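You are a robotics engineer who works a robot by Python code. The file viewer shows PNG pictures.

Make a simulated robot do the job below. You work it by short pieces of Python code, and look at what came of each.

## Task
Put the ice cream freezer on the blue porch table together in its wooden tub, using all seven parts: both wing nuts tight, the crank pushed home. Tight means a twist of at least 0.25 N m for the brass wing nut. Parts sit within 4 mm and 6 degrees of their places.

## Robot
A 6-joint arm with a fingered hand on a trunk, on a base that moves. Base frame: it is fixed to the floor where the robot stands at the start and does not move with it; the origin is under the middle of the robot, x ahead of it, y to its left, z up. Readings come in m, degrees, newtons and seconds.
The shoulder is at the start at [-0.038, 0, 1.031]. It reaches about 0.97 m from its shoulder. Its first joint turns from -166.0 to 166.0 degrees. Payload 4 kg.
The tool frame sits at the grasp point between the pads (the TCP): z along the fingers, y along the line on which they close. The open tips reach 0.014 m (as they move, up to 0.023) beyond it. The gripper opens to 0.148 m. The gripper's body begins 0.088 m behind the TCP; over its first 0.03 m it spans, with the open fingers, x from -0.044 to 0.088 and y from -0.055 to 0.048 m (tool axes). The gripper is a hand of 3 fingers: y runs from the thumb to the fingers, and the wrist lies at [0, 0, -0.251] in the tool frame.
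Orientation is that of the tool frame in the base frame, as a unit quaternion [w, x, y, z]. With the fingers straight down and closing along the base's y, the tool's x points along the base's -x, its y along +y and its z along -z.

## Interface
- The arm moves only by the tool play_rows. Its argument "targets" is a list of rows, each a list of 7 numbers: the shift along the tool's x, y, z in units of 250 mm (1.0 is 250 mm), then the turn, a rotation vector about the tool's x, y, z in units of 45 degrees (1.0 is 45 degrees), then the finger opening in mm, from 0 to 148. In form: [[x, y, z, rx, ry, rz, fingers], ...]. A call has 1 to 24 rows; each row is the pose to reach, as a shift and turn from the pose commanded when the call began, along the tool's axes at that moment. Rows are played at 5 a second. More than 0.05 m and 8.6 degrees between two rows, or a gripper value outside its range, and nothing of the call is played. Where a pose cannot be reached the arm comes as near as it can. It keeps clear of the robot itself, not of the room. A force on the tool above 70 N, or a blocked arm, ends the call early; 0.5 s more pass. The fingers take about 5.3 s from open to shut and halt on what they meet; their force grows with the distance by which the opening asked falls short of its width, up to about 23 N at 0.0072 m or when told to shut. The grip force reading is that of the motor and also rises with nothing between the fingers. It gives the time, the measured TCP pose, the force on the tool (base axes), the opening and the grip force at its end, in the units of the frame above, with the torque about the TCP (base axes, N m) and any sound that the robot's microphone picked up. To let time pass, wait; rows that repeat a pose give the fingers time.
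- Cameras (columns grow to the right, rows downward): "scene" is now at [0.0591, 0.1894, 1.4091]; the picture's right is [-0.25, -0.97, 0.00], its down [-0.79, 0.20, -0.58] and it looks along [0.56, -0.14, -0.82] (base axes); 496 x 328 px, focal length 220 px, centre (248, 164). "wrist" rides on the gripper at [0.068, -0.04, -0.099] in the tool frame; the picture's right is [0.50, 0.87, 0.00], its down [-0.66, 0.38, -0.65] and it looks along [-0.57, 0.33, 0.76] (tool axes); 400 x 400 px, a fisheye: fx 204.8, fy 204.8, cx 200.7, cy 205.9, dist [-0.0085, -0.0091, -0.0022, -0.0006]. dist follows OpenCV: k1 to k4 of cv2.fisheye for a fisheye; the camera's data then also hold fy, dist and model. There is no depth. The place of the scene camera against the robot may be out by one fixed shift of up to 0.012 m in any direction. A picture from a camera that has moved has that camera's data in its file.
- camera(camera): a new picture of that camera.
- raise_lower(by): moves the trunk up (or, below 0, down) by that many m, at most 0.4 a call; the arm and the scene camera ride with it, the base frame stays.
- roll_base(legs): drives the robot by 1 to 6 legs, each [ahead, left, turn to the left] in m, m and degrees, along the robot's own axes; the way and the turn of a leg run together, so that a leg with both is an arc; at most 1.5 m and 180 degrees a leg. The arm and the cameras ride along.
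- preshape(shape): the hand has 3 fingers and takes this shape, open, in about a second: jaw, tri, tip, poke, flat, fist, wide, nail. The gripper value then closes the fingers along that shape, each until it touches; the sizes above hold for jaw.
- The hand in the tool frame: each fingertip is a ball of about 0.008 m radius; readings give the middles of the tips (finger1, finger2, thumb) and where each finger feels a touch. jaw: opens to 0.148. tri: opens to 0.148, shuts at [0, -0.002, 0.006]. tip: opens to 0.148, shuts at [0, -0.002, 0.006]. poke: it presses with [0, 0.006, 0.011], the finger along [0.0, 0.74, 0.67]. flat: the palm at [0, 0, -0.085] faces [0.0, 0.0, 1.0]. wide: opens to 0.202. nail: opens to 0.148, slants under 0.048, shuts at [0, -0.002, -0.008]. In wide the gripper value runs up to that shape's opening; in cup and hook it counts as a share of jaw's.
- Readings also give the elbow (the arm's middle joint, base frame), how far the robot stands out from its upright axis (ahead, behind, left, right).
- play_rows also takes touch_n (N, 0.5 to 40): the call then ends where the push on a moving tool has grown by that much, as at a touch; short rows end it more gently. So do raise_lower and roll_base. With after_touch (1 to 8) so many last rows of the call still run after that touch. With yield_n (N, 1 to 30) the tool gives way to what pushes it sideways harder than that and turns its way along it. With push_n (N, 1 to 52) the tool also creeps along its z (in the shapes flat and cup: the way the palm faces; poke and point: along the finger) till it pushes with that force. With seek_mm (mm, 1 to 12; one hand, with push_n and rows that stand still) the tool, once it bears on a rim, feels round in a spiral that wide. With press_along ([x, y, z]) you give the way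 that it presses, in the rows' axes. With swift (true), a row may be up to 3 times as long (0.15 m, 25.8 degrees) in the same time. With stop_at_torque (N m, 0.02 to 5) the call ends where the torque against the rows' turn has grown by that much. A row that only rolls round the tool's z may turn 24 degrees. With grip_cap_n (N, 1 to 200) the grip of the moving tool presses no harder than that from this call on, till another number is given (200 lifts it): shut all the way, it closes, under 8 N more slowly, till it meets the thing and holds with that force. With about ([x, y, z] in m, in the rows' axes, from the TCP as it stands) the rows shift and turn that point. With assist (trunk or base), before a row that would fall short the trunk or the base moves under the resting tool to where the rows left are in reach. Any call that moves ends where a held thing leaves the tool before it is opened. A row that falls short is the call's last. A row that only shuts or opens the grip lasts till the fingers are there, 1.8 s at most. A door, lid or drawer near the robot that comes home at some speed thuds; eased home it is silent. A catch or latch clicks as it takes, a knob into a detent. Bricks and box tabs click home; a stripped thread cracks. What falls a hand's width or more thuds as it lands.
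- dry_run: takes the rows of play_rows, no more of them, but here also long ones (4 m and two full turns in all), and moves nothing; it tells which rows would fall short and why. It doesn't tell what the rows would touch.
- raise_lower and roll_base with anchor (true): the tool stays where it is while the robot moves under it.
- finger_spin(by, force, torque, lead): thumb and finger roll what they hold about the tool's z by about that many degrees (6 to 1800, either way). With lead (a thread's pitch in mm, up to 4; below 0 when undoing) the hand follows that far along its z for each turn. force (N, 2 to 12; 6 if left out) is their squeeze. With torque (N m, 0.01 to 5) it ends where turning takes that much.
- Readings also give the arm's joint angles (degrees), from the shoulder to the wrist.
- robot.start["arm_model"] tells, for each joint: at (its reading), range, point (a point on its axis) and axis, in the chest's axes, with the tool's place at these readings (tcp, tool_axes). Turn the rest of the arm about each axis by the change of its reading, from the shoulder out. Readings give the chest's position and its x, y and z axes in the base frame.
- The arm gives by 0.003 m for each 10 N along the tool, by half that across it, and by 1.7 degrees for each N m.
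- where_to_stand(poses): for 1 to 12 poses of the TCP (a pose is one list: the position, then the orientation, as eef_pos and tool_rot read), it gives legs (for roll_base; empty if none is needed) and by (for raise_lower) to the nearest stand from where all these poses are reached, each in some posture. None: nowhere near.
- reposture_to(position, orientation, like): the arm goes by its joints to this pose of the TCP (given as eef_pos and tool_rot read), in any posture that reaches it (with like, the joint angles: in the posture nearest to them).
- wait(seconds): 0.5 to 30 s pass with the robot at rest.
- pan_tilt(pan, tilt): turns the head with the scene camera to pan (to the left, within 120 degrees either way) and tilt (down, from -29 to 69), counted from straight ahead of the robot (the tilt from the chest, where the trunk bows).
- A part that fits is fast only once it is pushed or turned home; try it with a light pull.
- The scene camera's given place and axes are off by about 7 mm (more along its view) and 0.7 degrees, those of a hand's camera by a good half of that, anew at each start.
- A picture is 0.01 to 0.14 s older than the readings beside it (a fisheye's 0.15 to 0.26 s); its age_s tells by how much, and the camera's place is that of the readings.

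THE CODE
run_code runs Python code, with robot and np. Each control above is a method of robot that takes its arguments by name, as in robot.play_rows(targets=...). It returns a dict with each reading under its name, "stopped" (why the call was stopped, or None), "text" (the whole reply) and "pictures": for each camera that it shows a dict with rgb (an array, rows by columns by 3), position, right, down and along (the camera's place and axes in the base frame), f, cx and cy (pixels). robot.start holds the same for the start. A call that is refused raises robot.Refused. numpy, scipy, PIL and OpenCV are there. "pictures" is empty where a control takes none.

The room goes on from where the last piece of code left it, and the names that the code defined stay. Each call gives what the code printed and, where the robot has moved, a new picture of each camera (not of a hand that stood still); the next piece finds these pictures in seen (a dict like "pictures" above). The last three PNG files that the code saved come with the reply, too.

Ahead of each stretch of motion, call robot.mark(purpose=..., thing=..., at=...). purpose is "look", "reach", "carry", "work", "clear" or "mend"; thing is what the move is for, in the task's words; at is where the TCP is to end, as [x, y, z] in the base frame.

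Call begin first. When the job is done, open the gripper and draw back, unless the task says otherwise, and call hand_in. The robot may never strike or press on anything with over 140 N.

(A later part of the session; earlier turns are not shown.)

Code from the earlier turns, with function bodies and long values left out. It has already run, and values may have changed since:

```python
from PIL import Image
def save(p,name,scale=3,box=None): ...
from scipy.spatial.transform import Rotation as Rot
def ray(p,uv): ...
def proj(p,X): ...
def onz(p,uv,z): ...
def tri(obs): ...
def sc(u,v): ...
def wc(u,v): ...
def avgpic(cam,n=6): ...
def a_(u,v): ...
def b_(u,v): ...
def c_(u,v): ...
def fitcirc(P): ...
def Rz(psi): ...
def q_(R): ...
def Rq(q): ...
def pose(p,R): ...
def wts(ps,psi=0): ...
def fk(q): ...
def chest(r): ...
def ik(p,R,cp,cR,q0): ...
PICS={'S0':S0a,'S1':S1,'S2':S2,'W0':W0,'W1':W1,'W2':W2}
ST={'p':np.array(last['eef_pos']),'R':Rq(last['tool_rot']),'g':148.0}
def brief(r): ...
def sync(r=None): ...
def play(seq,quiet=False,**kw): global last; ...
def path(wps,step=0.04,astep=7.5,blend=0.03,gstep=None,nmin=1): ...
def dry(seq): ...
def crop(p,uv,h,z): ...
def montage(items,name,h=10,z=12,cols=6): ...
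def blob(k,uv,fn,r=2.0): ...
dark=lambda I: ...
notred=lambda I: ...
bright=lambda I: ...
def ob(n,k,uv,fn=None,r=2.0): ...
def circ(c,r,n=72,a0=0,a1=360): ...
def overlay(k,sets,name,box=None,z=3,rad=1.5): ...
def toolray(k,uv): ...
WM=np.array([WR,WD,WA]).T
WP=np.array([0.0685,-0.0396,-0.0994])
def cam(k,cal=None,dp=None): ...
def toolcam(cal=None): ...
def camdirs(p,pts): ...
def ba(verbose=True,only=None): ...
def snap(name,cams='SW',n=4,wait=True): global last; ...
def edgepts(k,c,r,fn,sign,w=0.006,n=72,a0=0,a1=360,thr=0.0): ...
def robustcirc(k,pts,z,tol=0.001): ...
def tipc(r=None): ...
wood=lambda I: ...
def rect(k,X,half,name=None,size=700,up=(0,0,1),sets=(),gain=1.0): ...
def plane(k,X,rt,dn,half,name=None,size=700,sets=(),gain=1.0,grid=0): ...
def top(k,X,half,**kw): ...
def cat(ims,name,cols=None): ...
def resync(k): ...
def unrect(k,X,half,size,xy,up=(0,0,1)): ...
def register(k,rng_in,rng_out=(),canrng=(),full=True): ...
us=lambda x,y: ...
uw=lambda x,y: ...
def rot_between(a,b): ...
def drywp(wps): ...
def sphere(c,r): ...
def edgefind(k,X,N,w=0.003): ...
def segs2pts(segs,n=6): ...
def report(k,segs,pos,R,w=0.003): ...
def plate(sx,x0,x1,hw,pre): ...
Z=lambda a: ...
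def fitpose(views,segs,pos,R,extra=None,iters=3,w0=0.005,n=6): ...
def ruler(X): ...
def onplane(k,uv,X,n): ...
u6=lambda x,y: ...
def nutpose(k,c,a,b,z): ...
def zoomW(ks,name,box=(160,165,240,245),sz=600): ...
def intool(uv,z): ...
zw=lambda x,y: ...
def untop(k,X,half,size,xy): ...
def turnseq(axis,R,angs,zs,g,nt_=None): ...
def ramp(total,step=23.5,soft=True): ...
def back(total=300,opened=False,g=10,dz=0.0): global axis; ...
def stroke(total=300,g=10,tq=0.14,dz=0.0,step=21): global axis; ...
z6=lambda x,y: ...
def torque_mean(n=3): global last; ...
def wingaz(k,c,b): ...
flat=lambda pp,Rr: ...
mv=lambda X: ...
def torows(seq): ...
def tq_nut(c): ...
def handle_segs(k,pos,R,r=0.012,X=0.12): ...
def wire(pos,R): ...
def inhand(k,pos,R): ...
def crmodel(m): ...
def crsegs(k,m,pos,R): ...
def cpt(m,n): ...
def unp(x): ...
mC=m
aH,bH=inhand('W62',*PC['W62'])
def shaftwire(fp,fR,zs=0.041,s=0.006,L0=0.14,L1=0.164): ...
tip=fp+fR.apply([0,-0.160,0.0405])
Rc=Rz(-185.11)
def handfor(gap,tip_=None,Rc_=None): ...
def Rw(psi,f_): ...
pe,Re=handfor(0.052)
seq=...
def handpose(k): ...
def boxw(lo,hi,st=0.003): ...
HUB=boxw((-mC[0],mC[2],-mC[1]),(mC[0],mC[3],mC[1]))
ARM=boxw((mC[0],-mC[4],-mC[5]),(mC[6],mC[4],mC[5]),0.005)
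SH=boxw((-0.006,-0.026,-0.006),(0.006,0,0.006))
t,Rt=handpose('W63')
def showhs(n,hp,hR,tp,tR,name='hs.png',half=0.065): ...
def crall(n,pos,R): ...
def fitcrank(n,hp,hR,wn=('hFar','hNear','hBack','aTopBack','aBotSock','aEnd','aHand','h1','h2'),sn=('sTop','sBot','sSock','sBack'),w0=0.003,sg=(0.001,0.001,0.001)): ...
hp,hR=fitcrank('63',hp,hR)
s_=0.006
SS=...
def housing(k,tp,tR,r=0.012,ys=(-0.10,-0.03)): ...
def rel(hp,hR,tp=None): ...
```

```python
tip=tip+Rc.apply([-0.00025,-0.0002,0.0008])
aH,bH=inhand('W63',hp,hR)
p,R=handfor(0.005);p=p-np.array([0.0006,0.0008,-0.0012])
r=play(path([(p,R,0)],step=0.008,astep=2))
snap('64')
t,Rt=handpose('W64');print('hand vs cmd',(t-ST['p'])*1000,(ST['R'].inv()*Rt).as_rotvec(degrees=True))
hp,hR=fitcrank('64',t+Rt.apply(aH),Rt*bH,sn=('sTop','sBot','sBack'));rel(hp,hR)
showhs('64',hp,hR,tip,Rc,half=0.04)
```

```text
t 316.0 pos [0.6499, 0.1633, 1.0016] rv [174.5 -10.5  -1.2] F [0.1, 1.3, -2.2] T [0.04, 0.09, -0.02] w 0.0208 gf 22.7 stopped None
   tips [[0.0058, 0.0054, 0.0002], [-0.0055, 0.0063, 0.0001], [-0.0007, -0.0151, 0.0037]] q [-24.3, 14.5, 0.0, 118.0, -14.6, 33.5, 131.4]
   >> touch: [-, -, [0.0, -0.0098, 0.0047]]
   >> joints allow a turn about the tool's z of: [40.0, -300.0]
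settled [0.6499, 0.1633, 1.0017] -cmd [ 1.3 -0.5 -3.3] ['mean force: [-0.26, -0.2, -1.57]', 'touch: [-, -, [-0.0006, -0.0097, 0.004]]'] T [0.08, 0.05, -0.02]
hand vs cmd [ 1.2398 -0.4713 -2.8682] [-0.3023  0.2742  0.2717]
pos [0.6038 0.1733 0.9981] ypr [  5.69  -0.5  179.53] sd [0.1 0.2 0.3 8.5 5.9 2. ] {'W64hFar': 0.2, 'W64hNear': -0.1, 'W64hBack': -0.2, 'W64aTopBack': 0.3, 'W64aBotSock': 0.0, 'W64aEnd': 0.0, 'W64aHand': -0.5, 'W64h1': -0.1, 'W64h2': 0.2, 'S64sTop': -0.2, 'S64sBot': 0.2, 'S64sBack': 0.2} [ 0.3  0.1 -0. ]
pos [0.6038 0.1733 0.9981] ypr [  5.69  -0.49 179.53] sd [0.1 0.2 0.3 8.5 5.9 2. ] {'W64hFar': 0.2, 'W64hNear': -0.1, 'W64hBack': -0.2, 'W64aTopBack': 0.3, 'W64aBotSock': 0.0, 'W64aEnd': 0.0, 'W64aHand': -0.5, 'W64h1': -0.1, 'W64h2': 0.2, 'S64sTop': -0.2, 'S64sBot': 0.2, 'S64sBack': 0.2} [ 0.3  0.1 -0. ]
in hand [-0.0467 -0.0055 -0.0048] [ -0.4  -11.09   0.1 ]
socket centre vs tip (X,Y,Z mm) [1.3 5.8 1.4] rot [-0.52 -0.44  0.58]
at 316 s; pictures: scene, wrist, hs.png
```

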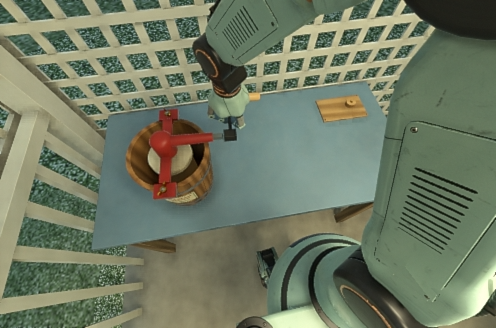

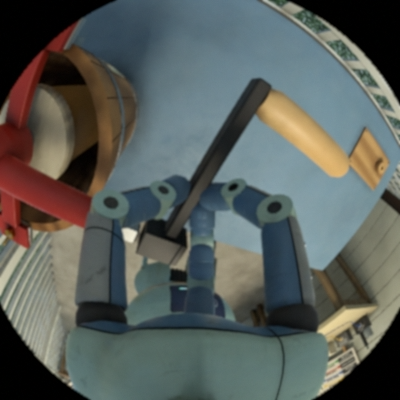

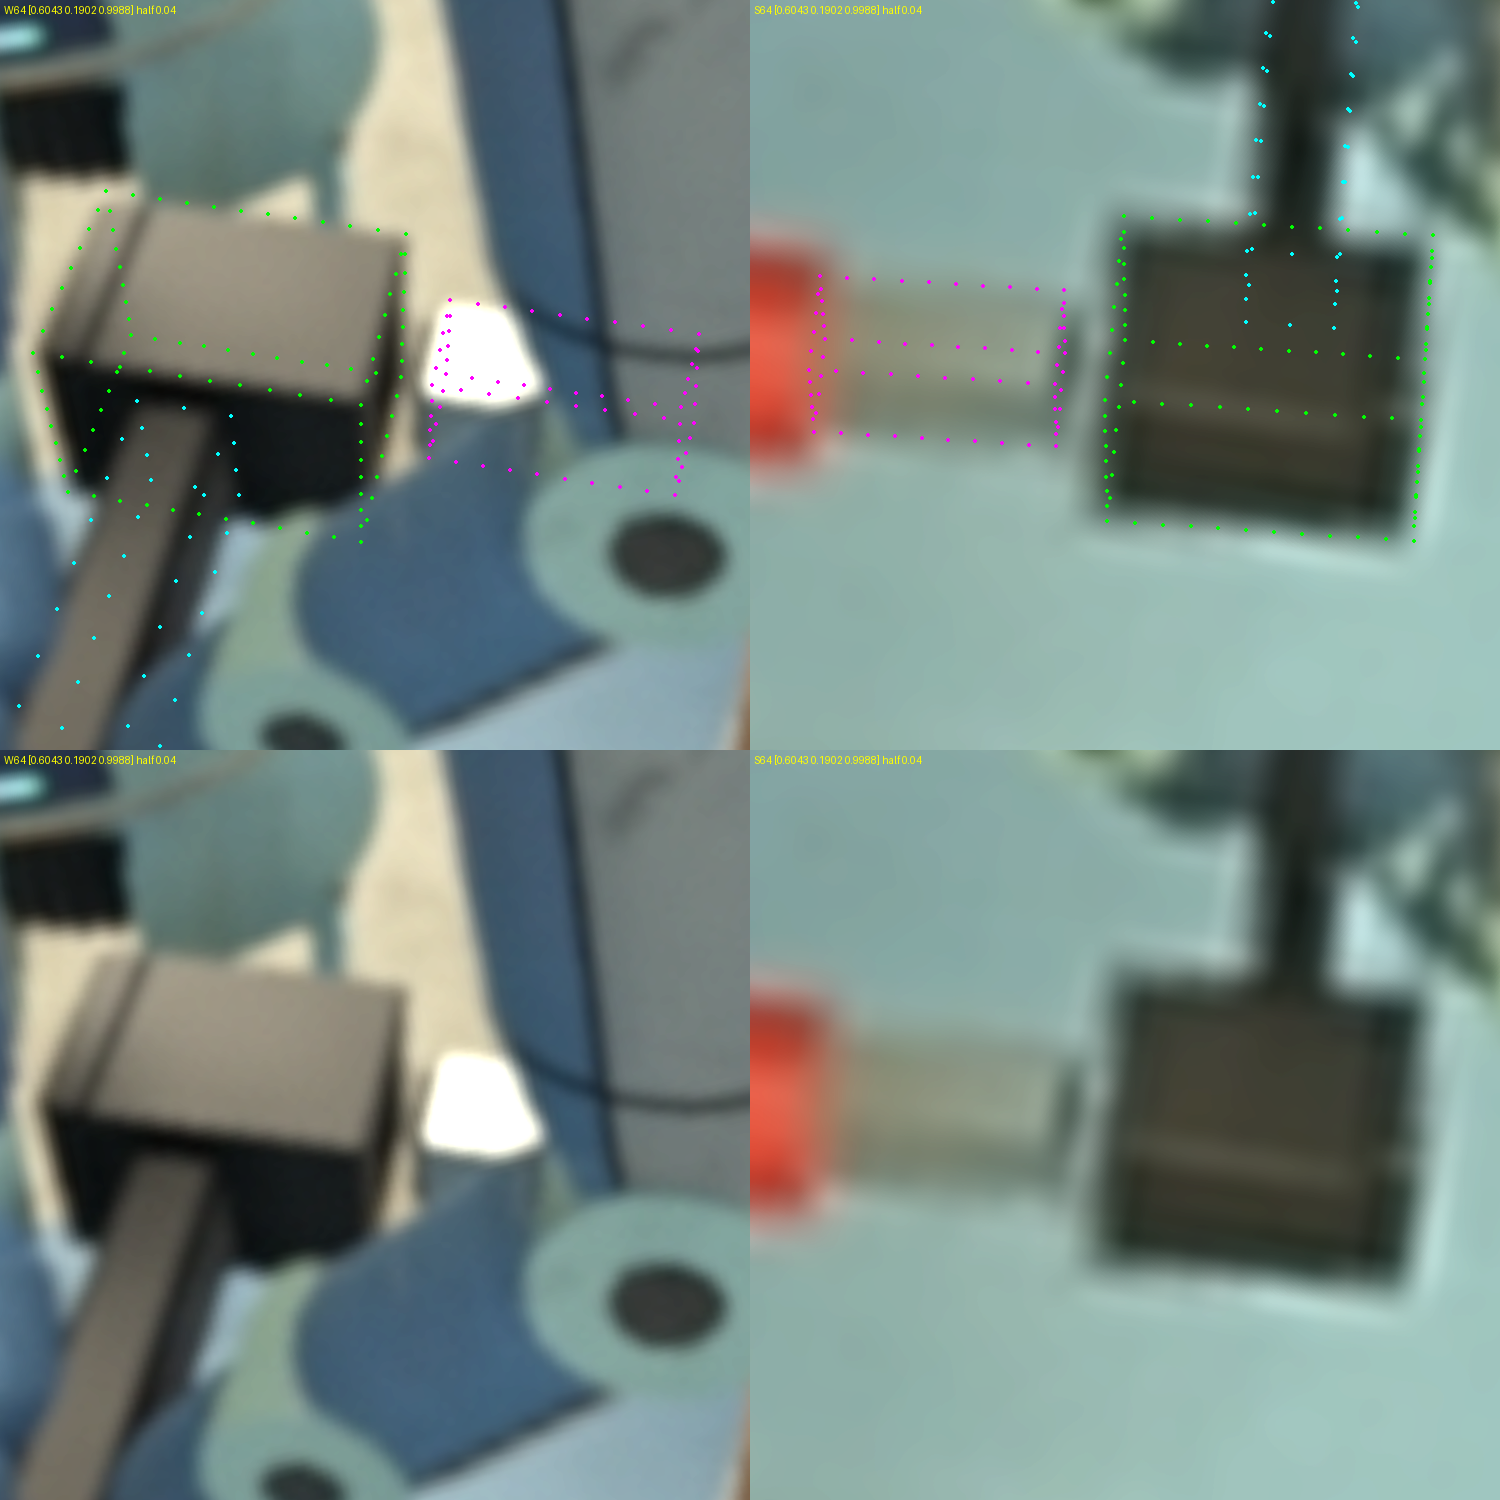

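```python
aH,bH=inhand('W64',hp,hR)
p0=ST['p'].copy();R_=ST['R']
cor=np.array([-0.0012,0,-0.0012])
seq=[(p0+Rc.apply(cor*min(1,(i+1)/2)+[0,-d,0]),R_,0) for i,d in enumerate(np.r_[0.001,0.002,0.003,0.004,np.linspace(0.0053,0.0318,20)])]
r=play(seq,touch_n=3)
print(r['text'][:600])
snap('65')
t,Rt=handpose('W65');print('hand vs cmd',(t-ST['p'])*1000,(ST['R'].inv()*Rt).as_rotvec(degrees=True))
hp,hR=fitcrank('65',t+Rt.apply(aH),Rt*bH,sn=('sTop','sBot','sBack'));rel(hp,hR)
showhs('65',hp,hR,tip,Rc,half=0.045)
```

```text
t 318.5 pos [0.6493, 0.1708, 1.005] rv [174.5 -10.6  -1.2] F [2.7, -1.5, -2.0] T [0.02, 0.1, 0.0] w 0.0201 gf 22.9 stopped stopped in row 8: the force on the tool changed by as much as was asked; the commanded pose now lies on the row's line, as far along as the tool got
   tips [[0.0068, 0.0063, 0.0011], [-0.0039, 0.0068, 0.0021], [-0.0003, -0.014, 0.0045]] q [-25.4, 14.6, 0.0, 117.4, -14.9, 34.1, 132.5]
   >> touch: [-, -, [0.0001, -0.0088, 0.0043]]
   >> joints allow a turn about the tool's z of: [40.0, -300.0]
   >> stopped in row 8: the force on the tool changed by as much as was asked; the commanded pose now lies on the row's line, as far along as the tool got
t: 318.5
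eef_pos: [0.6493, 0.1708, 1.005]
tool_rot: [0.006, 0.995, -0.047, 0.093]
wrist_force: [2.7, -1.5, -2.0]
ft_torque: [0.02, 0.1, 0.0]
grip_width: 0.0201
grip_force: 22.9
shape: jaw
fingertips: [[0.0068, 0.0063, 0.0011], [-0.0039, 0.0068, 0.0021], [-0.0003, -0.014, 0.0045]]
touch: [-, -, [0.0001, -0.0088, 0.0043]]
joint angles: [-25.4, 14.6, 0.0, 117.4, -14.9, 34.1, 132.5]
elbow: [0.373, 0.0527, 1.4808]
joints allow a turn about the tool's z of: [40.0, -300.0]
trunk travel left (down, up): [-0.292, 0.025]
robot x, y, heading: [0.2346, -0.002, 0.1]
stands out: [0.49, 0.263, 0.344, 0.26]
c
settled [0.6493, 0.1708, 1.005] -cmd [0. 0. 0.] ['mean force: [2.06, -1.8, -1.99]', 'touch: [-, -, [0.0003, -0.0088, 0.004]]'] T [0.03, 0.07, 0.03]
hand vs cmd [0.1209 0.0304 0.108 ] [-0.0264 -0.105  -0.0887]
pos [0.6031 0.1794 1.    ] ypr [  2.45   1.24 178.32] sd [ 0.1  0.2  0.3 10.2  6.2  2.5] {'W65hFar': -0.4, 'W65hNear': 0.0, 'W65hBack': 2.9, 'W65aTopBack': -0.3, 'W65aBotSock': -0.1, 'W65aEnd': -0.4, 'W65aHand': 0.1, 'W65h1': 0.1, 'W65h2': 0.8, 'S65sTop': -0.2, 'S65sBot': 0.2, 'S65sBack': -0.5} [-0.1 -1.3 -0.3]
pos [0.6031 0.1776 1.0001] ypr [  1.44   0.9  178.86] sd [0.1 0.3 0.3 9.4 6.5 2.6] {'W65hFar': -0.2, 'W65hNear': -0.0, 'W65hBack': 2.7, 'W65aTopBack': -0.0, 'W65aBotSock': -0.3, 'W65aEnd': -0.1, 'W65aHand': 0.0, 'W65h1': -0.1, 'W65h2': 0.9, 'S65sTop': -0.2, 'S65sBot': 0.2, 'S65sBack': -0.1} [-0.1 -0.3 -0.1]
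in hand [-0.0469 -0.0024 -0.0037] [-0.5  -9.6  -3.98]
socket centre vs tip (X,Y,Z mm) [-1.1  1.7 -0.4] rot [-1.09  0.97 -3.68]
at 319 s; pictures: scene, wrist, hs.png
```

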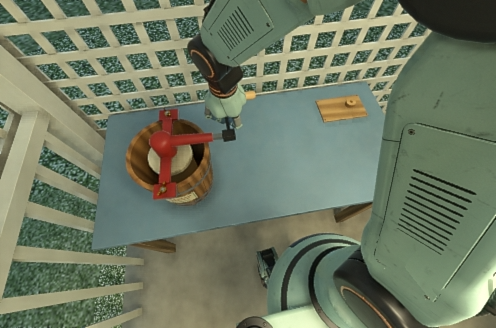

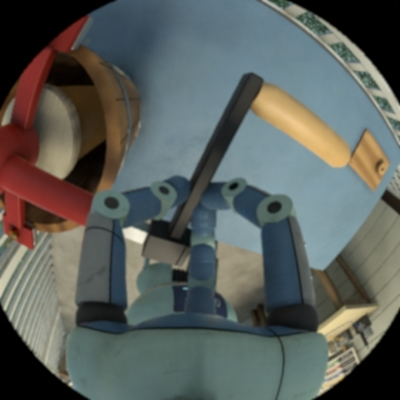

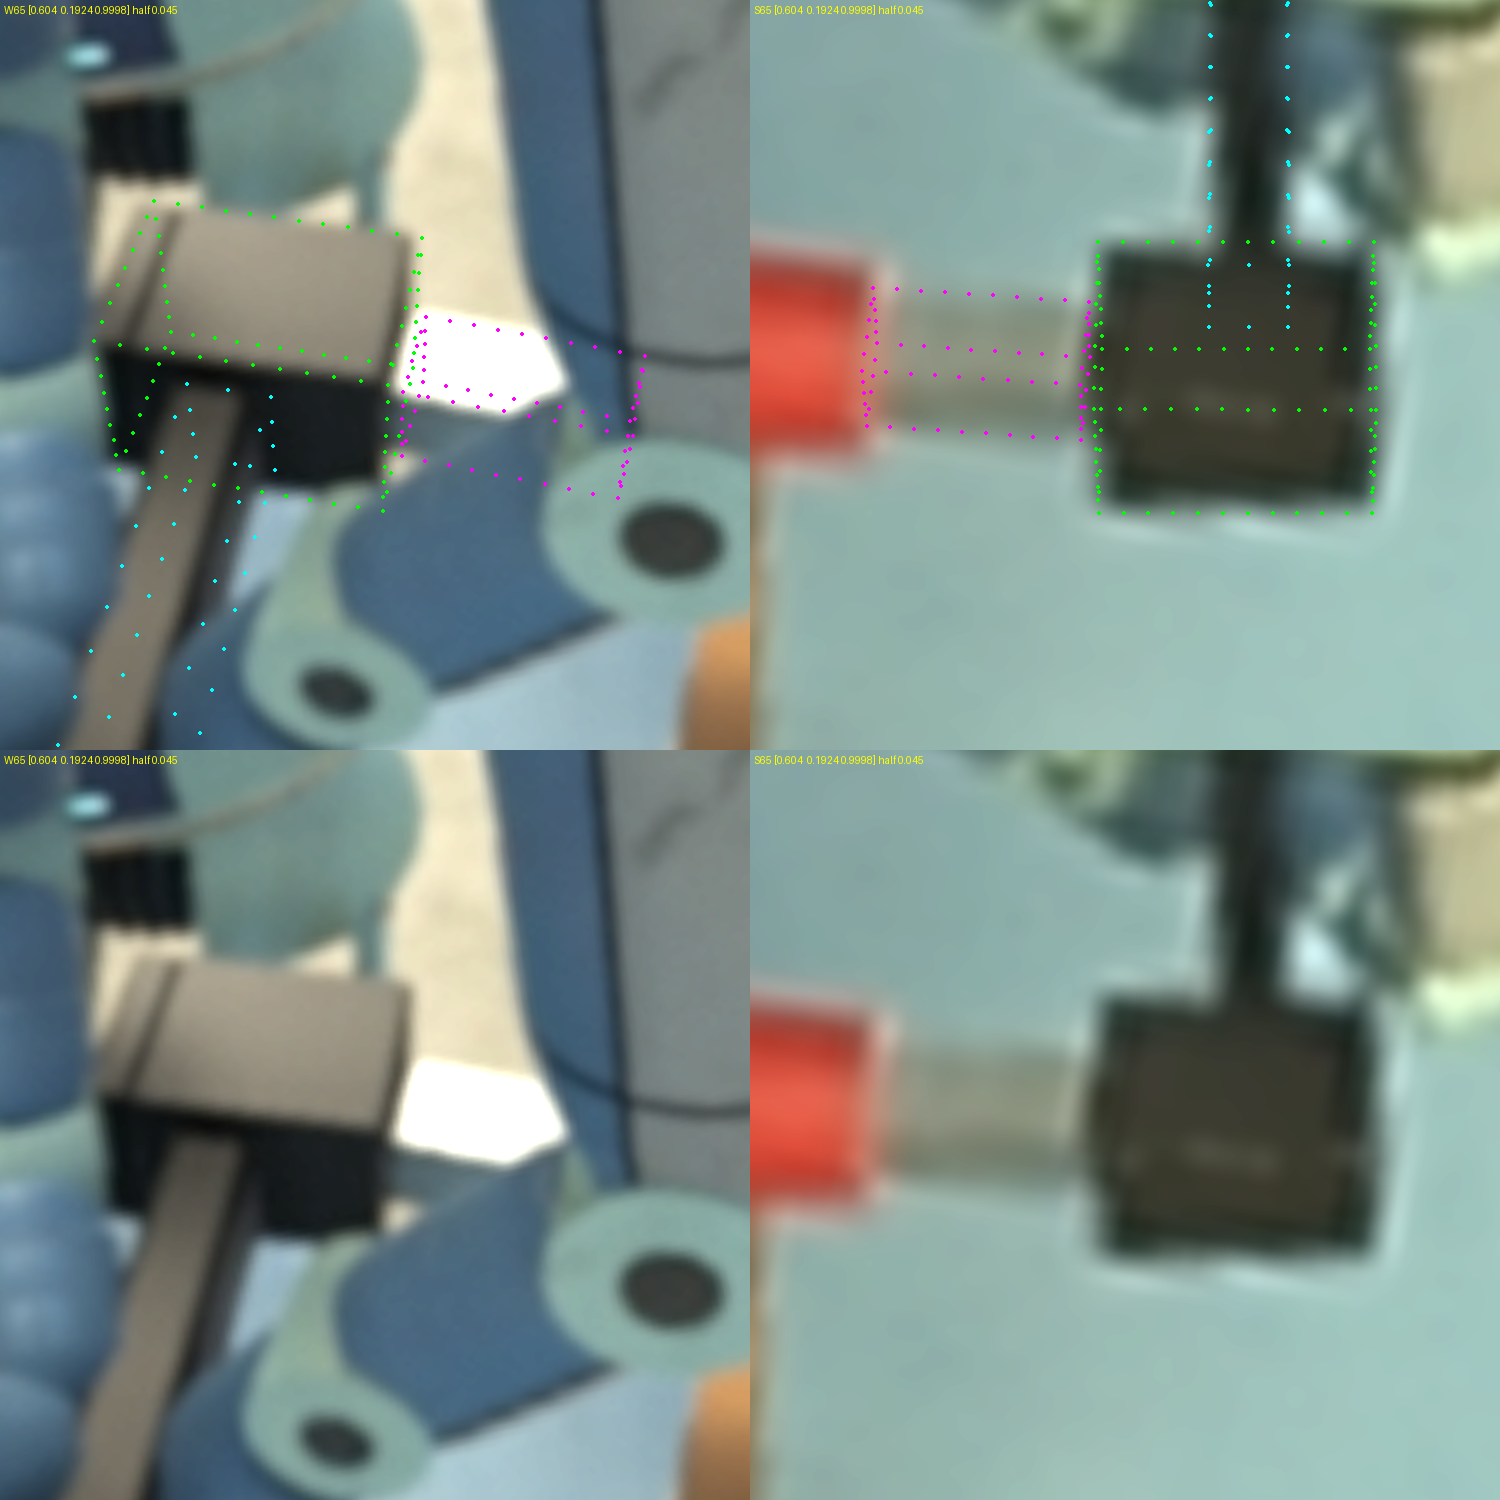

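```python
def gam(im,g=0.6): return Image.fromarray(np.clip(255*(np.array(im)/255.)**g,0,255).astype(np.uint8))
S_=[tip+Rc.apply(SH)]
cat([rect('W63',tip,0.02,size=550,gain=1.3),rect('W64',tip,0.02,size=550),rect('W65',tip,0.02,size=550),
     rect('W63',tip,0.02,size=550,sets=S_,gain=1.3),gam(rect('W64',tip,0.02,size=550,sets=S_)),gam(rect('W65',tip,0.02,size=550,sets=S_))],'tip.png',3)
c=np.array([0.7423,-0.0214,0.7336]);Rk=Rz(-2.2);sc0=c+Rk.apply([0,-0.018,0]);nn=Rk.apply([0,-1,0]);L=[]
for k in PICS:
    try:
        p=cam(k);v=p['position']-sc0;uv=proj(p,sc0);D_=np.linalg.norm(v)
        if v@nn>0 and k[0]=='W' and np.linalg.norm(uv-[200,205])<205 and uv[1]<310: L.append((round(v@nn/D_/D_,2),k,round(D_,3),uv.round(0)))
    except Exception as e: pass
print(sorted(L,key=lambda a:-a[0])[:12])
```

```text
[(np.float64(3.03), 'W28', np.float64(0.304), array([398., 220.])), (np.float64(3.02), 'W27', np.float64(0.304), array([398., 220.])), (np.float64(2.95), 'W30', np.float64(0.308), array([393., 215.])), (np.float64(2.92), 'W33', np.float64(0.31), array([395., 213.])), (np.float64(2.87), 'W26', np.float64(0.313), array([391., 210.])), (np.float64(2.84), 'W29', np.float64(0.315), array([391., 208.])), (np.float64(1.57), 'W11', np.float64(0.493), array([360., 173.])), (np.float64(1.36), 'W10', np.float64(0.525), array([347., 159.])), (np.float64(1.25), 'W4', np.float64(0.28), array([284., 106.])), (np.float64(1.24), 'W5', np.float64(0.28), array([284., 105.])), (np.float64(1.16), 'W6', np.float64(0.289), array([281., 114.])), (np.float64(0.76), 'W60', np.float64(0.167), array([148., 226.]))]
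at 319 s; pictures: tip.png
```

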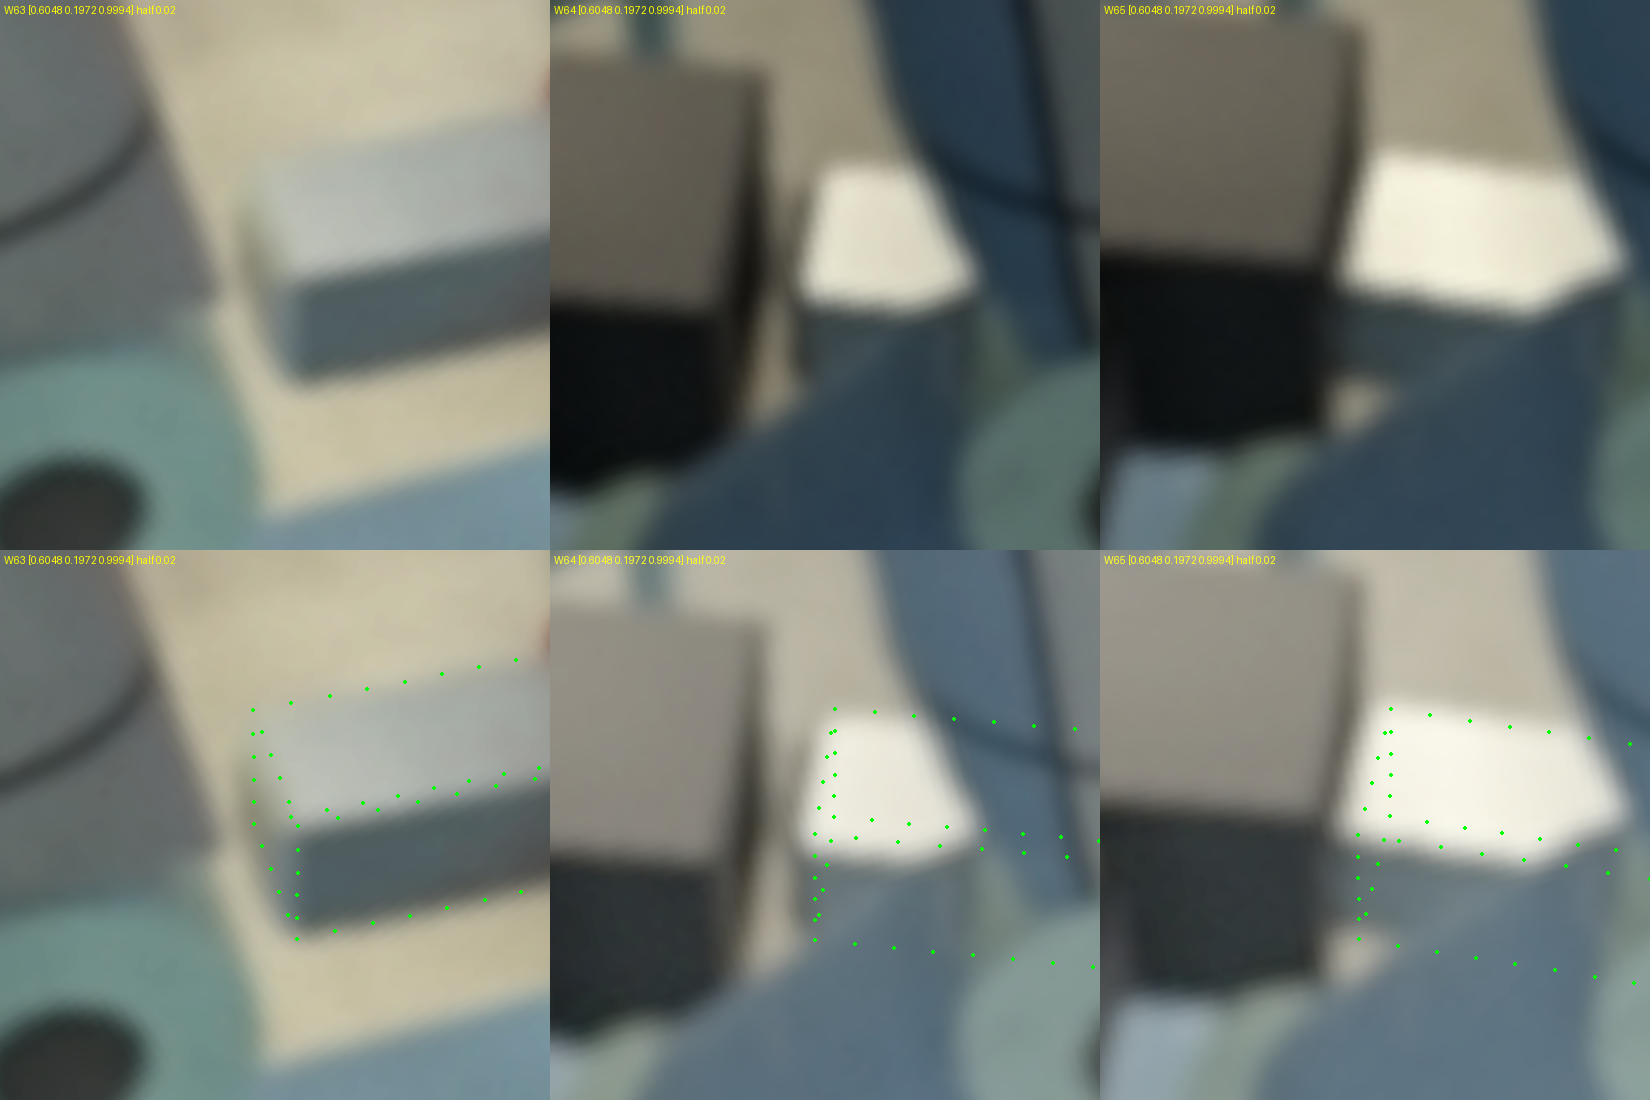

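```python
robot.mark(purpose='work',thing='crank',at=[0.652,0.195,1.005])
def mv(d,n=3,hold=0,rot=None,**kw):
    p0=ST['p'].copy();R_=ST['R'];d=np.array(d)/1000
    seq=[(p0+Rc.apply(d*(i+1)/n),(Rot.from_rotvec(Rc.apply(np.radians(rot))*(i+1)/n)*R_ if rot is not None else R_),ST['g']) for i in range(n)]
    return play(seq+[seq[-1]]*hold,**kw)
def look(n,half=0.045):
    global hp,hR,aH,bH
    snap(n);t,Rt=handpose('W'+n)
    hp,hR=t+Rt.apply(aH),Rt*bH
    g0=aH+bH.apply([0.047,0,0])
    def ex(p,R):
        a,b=inhand('W'+n,p,R);return (a+b.apply([0.047,0,0])-g0)/0.0005
    import io,contextlib
    with contextlib.redirect_stdout(io.StringIO()):
        hp,hR=fitpose({'W'+n:['hFar','hNear','aBotSock','aTopBack','aEnd','h1','h2']},crall(n,hp,hR),hp,hR,ex,iters=2,w0=0.007)
    hp,hR=fitcrank(n,hp,hR,wn=('hFar','hNear','aTopBack','aBotSock','aEnd','aHand','h1','h2'),sn=('sTop','sBot','sBack'));rel(hp,hR)
    aH,bH=inhand('W'+n,hp,hR);showhs(n,hp,hR,tip,Rc,half=half)
r=mv([1.3,-0.7,0],3)
look('66')
```

```text
t 320.0 pos [0.65, 0.1726, 1.0053] rv [174.5 -10.5  -1.2] F [-0.6, -1.5, -3.1] T [0.02, 0.01, 0.05] w 0.0201 gf 22.9 stopped None
   tips [[0.0062, 0.0064, 0.0014], [-0.0039, 0.0068, 0.0021], [-0.0003, -0.014, 0.0045]] q [-25.3, 14.8, 0.0, 117.0, -14.8, 34.3, 132.3]
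   >> touch: [-, -, [-0.0001, -0.0102, 0.0036]]
   >> joints allow a turn about the tool's z of: [40.0, -300.0]
settled [0.6501, 0.1725, 1.0053] -cmd [-0.6  1.1  0.3] ['mean force: [-0.3, -0.94, -2.81]', 'touch: [-, -, [-0.0004, -0.0101, 0.0038]]'] T [0.0, 0.06, 0.04]
pos [0.6044 0.178  0.9999] ypr [  1.19   1.19 179.32] sd [0.1 0.2 0.2 8.7 5.8 2.3] {'W66hFar': 0.0, 'W66hNear': -0.1, 'W66aTopBack': 0.4, 'W66aBotSock': -0.2, 'W66aEnd': 0.1, 'W66aHand': -0.2, 'W66h1': -0.1, 'W66h2': 0.2, 'S66sTop': -0.3, 'S66sBot': 0.1, 'S66sBack': 0.0} [-0.1  0.3  0.2]
pos [0.6044 0.178  0.9999] ypr [  1.19   1.19 179.36] sd [0.1 0.2 0.2 8.7 5.8 2.3] {'W66hFar': 0.0, 'W66hNear': -0.2, 'W66aTopBack': 0.4, 'W66aBotSock': -0.2, 'W66aEnd': 0.1, 'W66aHand': -0.2, 'W66h1': -0.1, 'W66h2': 0.3, 'S66sTop': -0.3, 'S66sBot': 0.1, 'S66sBack': 0.0} [-0.1  0.3  0.2]
in hand [-0.0469 -0.0016 -0.0031] [-0.   -9.38 -4.25]
socket centre vs tip (X,Y,Z mm) [ 0.1  1.1 -0.3] rot [-0.58  1.23 -3.93]
at 321 s; pictures: scene, wrist, hs.png
```

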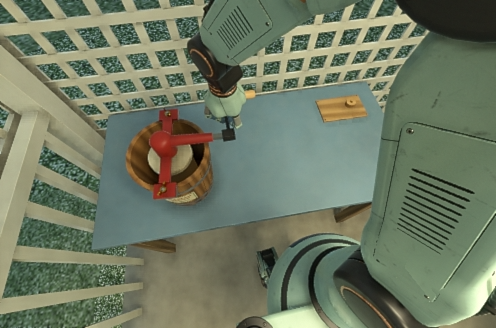

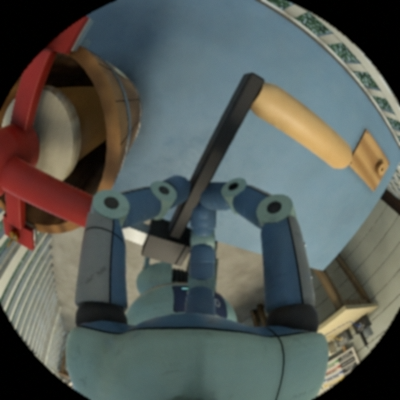

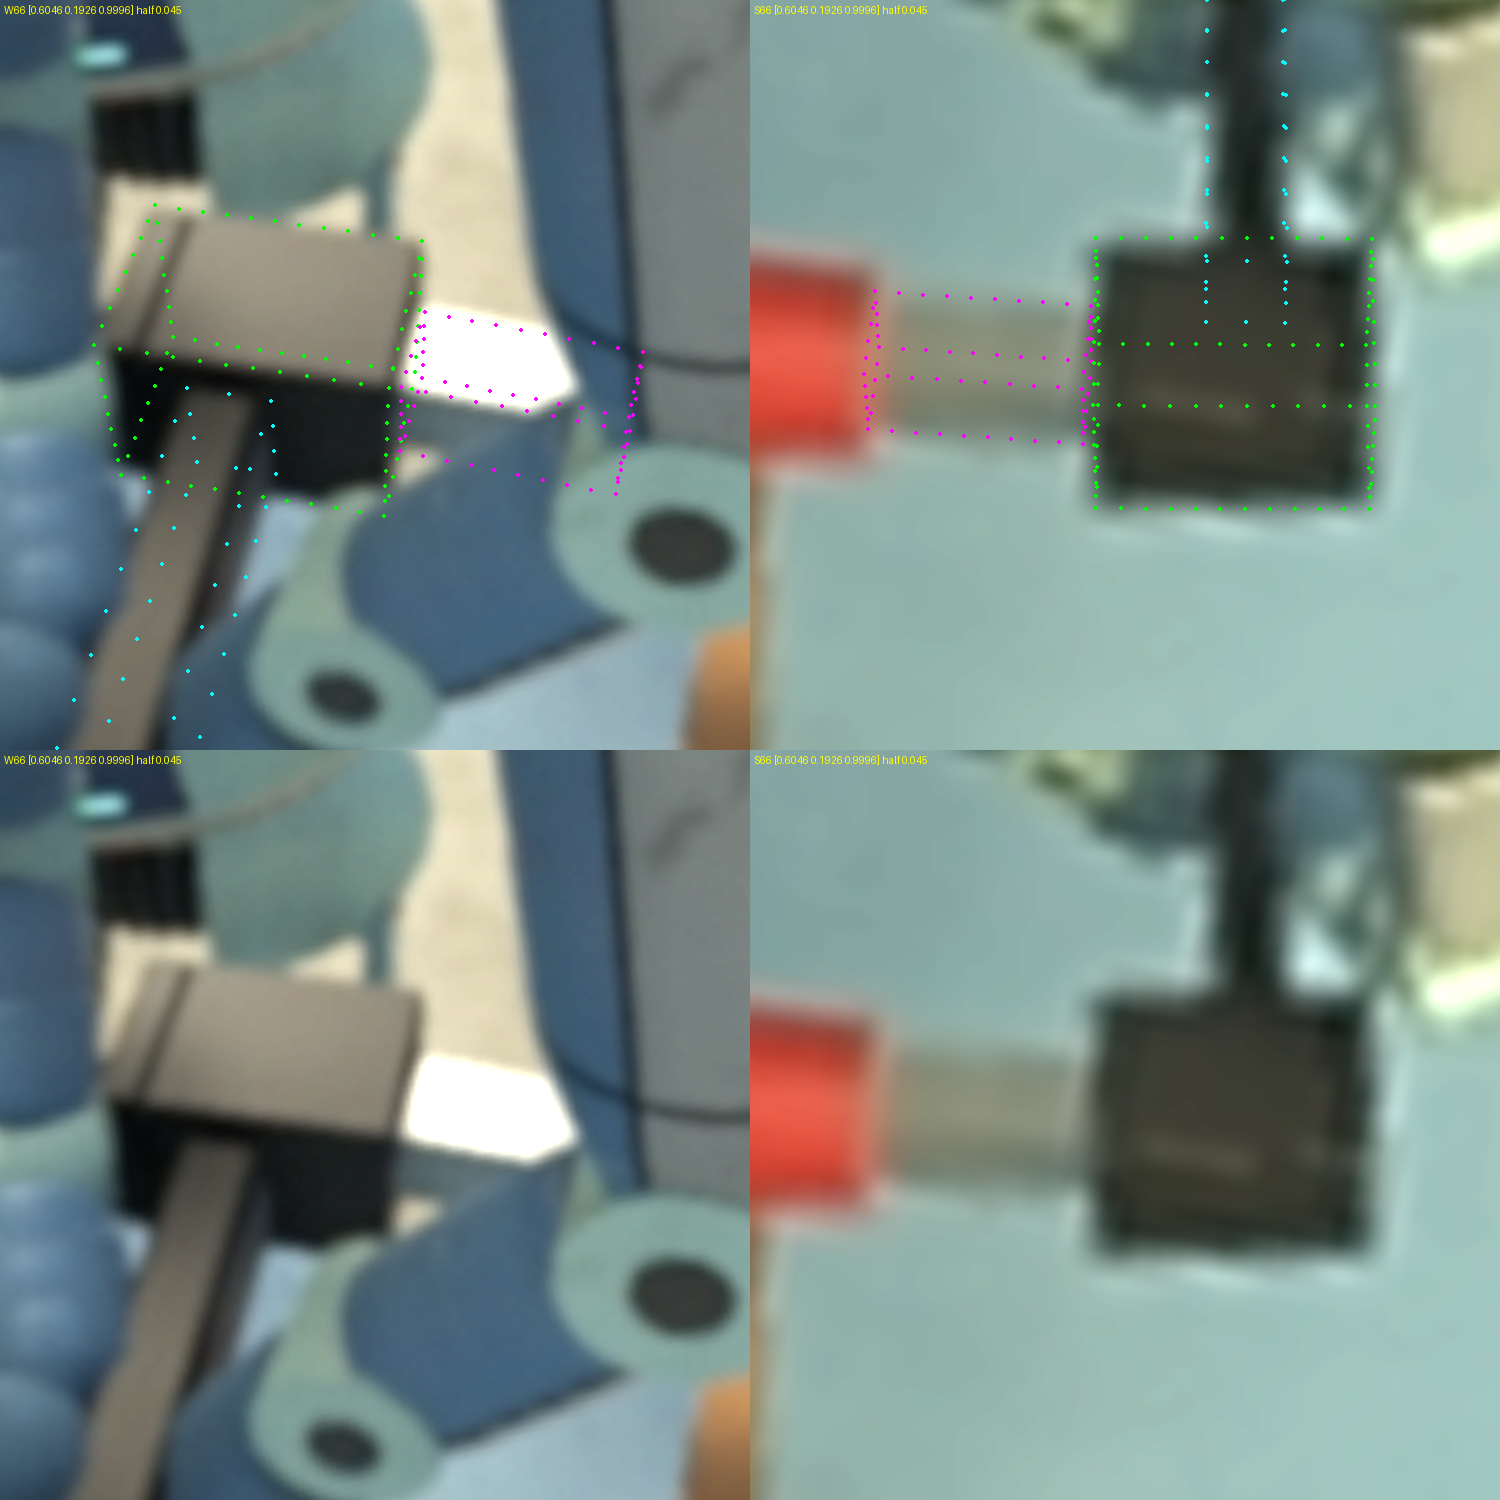

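```python
def mvabout(d,rot,n=3,hold=0,**kw):
    # shift the socket by d (mm, crank axes) and turn the hand about it
    p0=ST['p'].copy();R_=ST['R'];d=np.array(d)/1000;c=p0+R_.apply(aH+bH.apply([0,mC[2],0]));seq=[]
    for i in range(n):
        f_=(i+1)/n;Q=Rot.from_rotvec(Rc.apply(np.radians(rot))*f_);seq.append((c+Rc.apply(d*f_)+Q.apply(p0-c),Q*R_,ST['g']))
    return play(seq+[seq[-1]]*hold,**kw)
r=mvabout([-0.2,-0.5,1.6],[0,0,1.5],4)
look('67')
```

```text
t 321.8 pos [0.6512, 0.1708, 1.0032] rv [173.  -10.6  -1.5] F [-1.8, 0.8, -2.3] T [0.04, 0.07, 0.04] w 0.0199 gf 23.2 stopped None
   tips [[0.0057, 0.0063, 0.001], [-0.0039, 0.0068, 0.0021], [-0.0003, -0.014, 0.0045]] q [-25.4, 14.9, 0.0, 117.4, -15.3, 33.9, 134.3]
   >> touch: [-, -, [0.0001, -0.0096, 0.0044]]
   >> joints allow a turn about the tool's z of: [40.0, -300.0]
settled [0.6512, 0.1707, 1.0033] -cmd [ 1.3 -0.  -0.1] ['mean force: [-2.02, 0.79, -1.97]', 'touch: [-, -, [-0.0002, -0.0094, 0.0048]]'] T [0.05, 0.1, 0.02]
pos [0.6047 0.1798 0.999 ] ypr [  4.52  -0.26 179.82] sd [0.2 0.3 0.3 8.7 6.5 2.5] {'W67hFar': -0.2, 'W67hNear': 0.1, 'W67aTopBack': 0.3, 'W67aBotSock': -0.2, 'W67aEnd': 0.2, 'W67aHand': -0.3, 'W67h1': -0.2, 'W67h2': 0.4, 'S67sTop': -0.6, 'S67sBot': -0.2, 'S67sBack': 0.2} [-0.5 -0.3 -0.2]
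pos [0.6047 0.1798 0.999 ] ypr [  4.51  -0.24 179.88] sd [0.2 0.3 0.3 8.6 6.3 2.5] {'W67hFar': -0.1, 'W67hNear': 0.1, 'W67aTopBack': 0.3, 'W67aBotSock': -0.2, 'W67aEnd': 0.2, 'W67aHand': -0.2, 'W67h1': -0.2, 'W67h2': 0.4, 'S67sTop': -0.6, 'S67sBot': -0.2, 'S67sBack': 0.2} [-0.5 -0.3 -0.2]
in hand [-0.0473 -0.0034 -0.0046] [  0.14 -10.96  -2.3 ]
socket centre vs tip (X,Y,Z mm) [ 1.2 -0.7  0.4] rot [-0.14 -0.23 -0.6 ]
at 322 s; pictures: scene, wrist, hs.png
```

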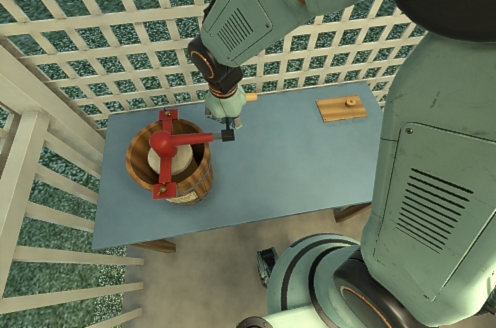

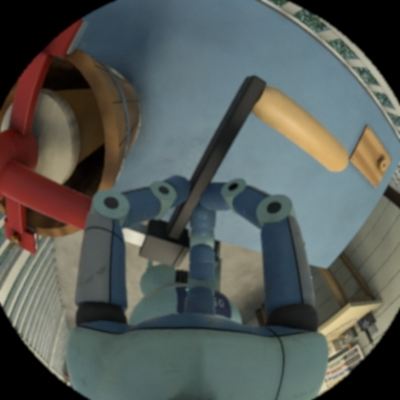

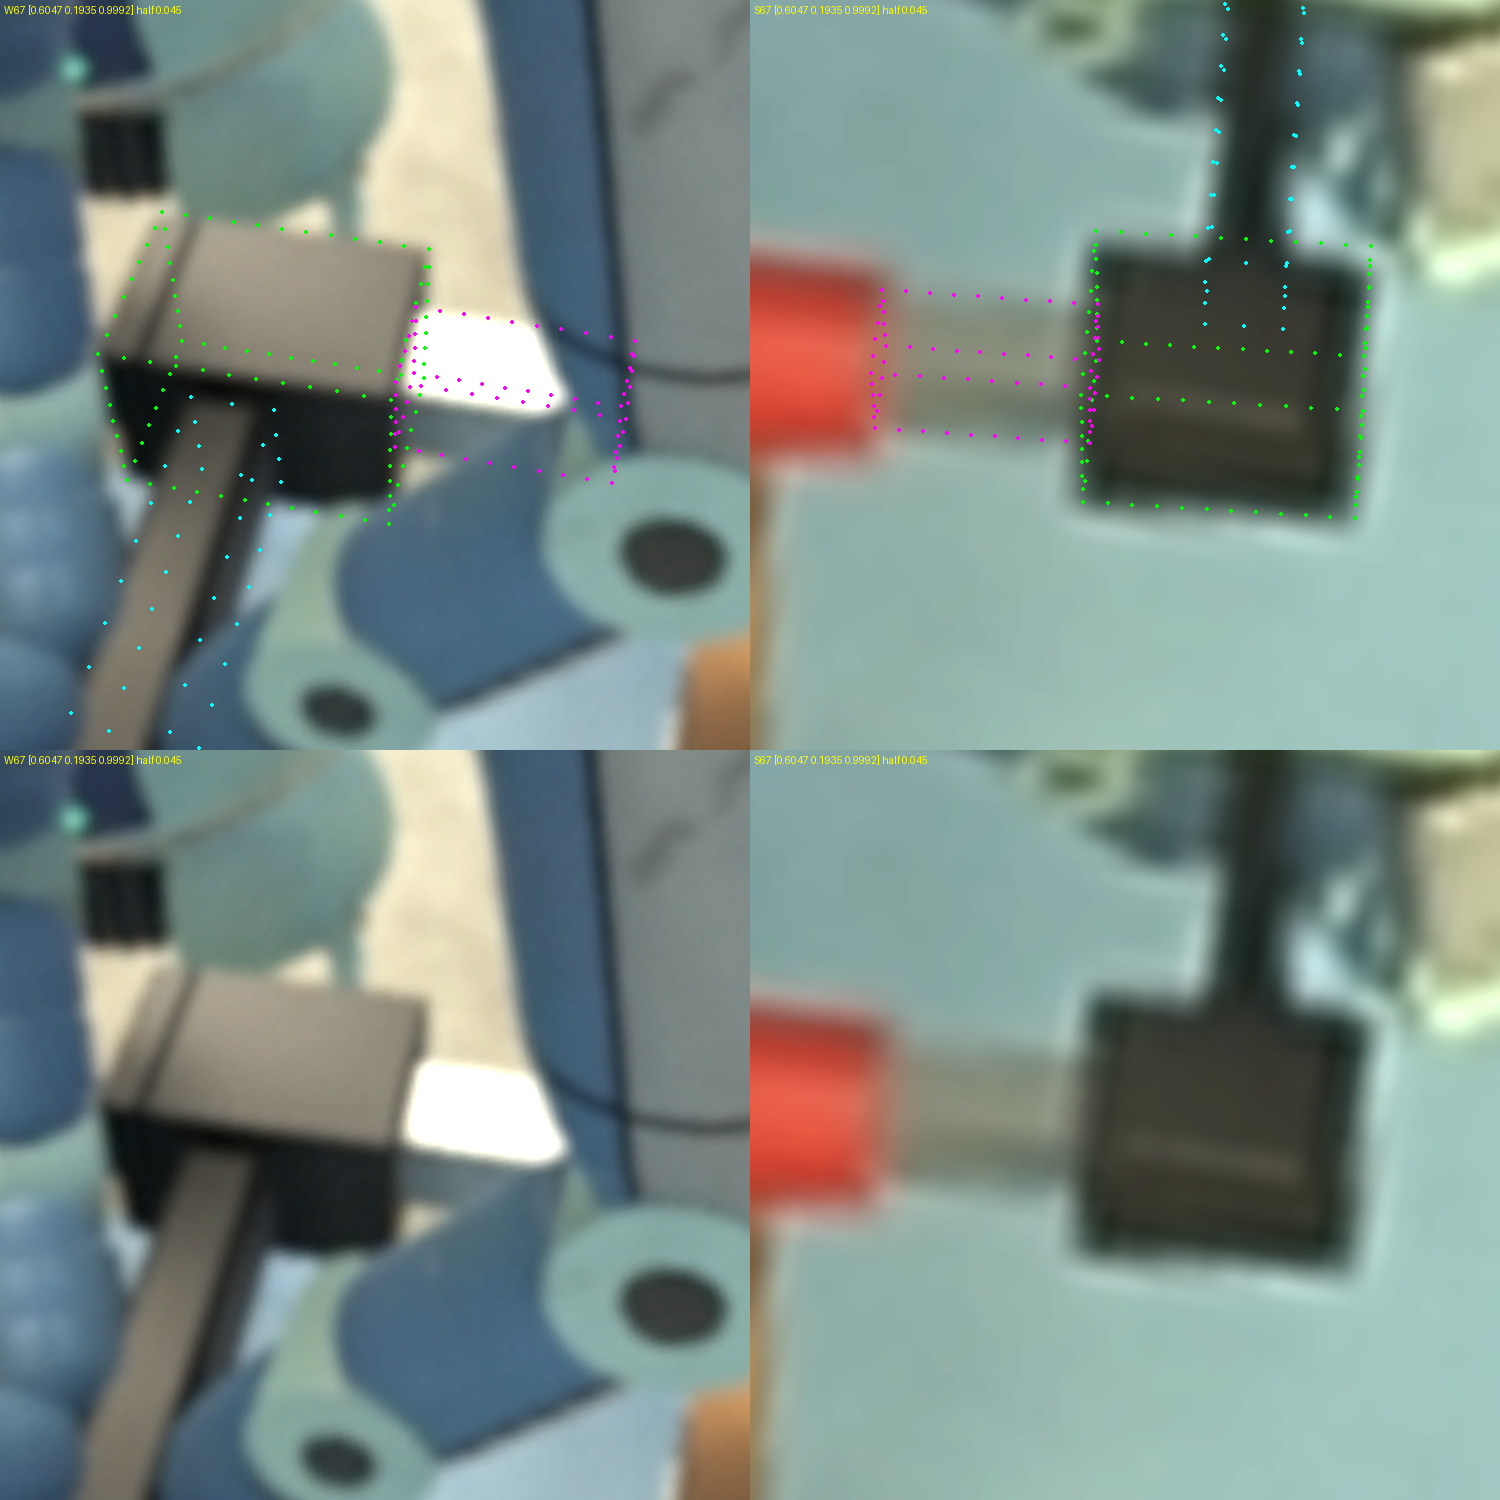

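```python
p0=ST['p'].copy();R_=ST['R']
seq=[(p0+Rc.apply(np.array([-0.0009,0,0])*min(1,(i+1)/2)+[0,-d,0]),R_,0) for i,d in enumerate([0.0003,0.001,0.002,0.003,0.0043,0.0056,0.007,0.008])]
r=play(seq,touch_n=5)
look('68')
```

```text
t 324.1 pos [0.6494, 0.1787, 1.003] rv [173.  -10.6  -1.5] F [-0.5, -0.2, -1.8] T [0.06, 0.09, 0.0] w 0.0199 gf 22.8 stopped None
   tips [[0.0059, 0.0056, 0.0014], [-0.0039, 0.0068, 0.0021], [0.0001, -0.0146, 0.0036]] q [-26.3, 15.4, 0.0, 116.8, -15.7, 34.2, 135.5]
   >> touch: [-, -, [0.0, -0.0105, 0.0044]]
   >> joints allow a turn about the tool's z of: [30.0, -300.0]
settled [0.6494, 0.1788, 1.003] -cmd [-0.3  0.  -0.4] ['mean force: [0.11, -0.04, -2.34]', 'touch: [-, -, [0.0, -0.0096, 0.0041]]'] T [0.04, 0.08, -0.02]
pos [0.6036 0.1882 1.    ] ypr [   5.33   -1.38 -179.68] sd [0.1 0.2 0.3 8.5 6.2 2.3] {'W68hFar': 0.0, 'W68hNear': 0.0, 'W68aTopBack': 0.4, 'W68aBotSock': -0.2, 'W68aEnd': 0.2, 'W68aHand': -0.3, 'W68h1': -0.2, 'W68h2': 0.3, 'S68sTop': -0.3, 'S68sBot': 0.1, 'S68sBack': -0.0} [0.3 0.1 0. ]
pos [0.6036 0.1882 1.    ] ypr [   5.33   -1.39 -179.69] sd [0.1 0.2 0.3 8.5 6.2 2.3] {'W68hFar': 0.0, 'W68hNear': 0.0, 'W68aTopBack': 0.4, 'W68aBotSock': -0.2, 'W68aEnd': 0.2, 'W68aHand': -0.3, 'W68h1': -0.2, 'W68h2': 0.3, 'S68sTop': -0.3, 'S68sBot': 0.1, 'S68sBack': -0.0} [0.3 0.1 0. ]
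in hand [-0.0468 -0.0038 -0.0055] [  0.43 -12.09  -1.66]
socket centre vs tip (X,Y,Z mm) [-0.3 -9.  -0.6] rot [ 0.19 -1.41  0.21]
at 325 s; pictures: scene, wrist, hs.png
```

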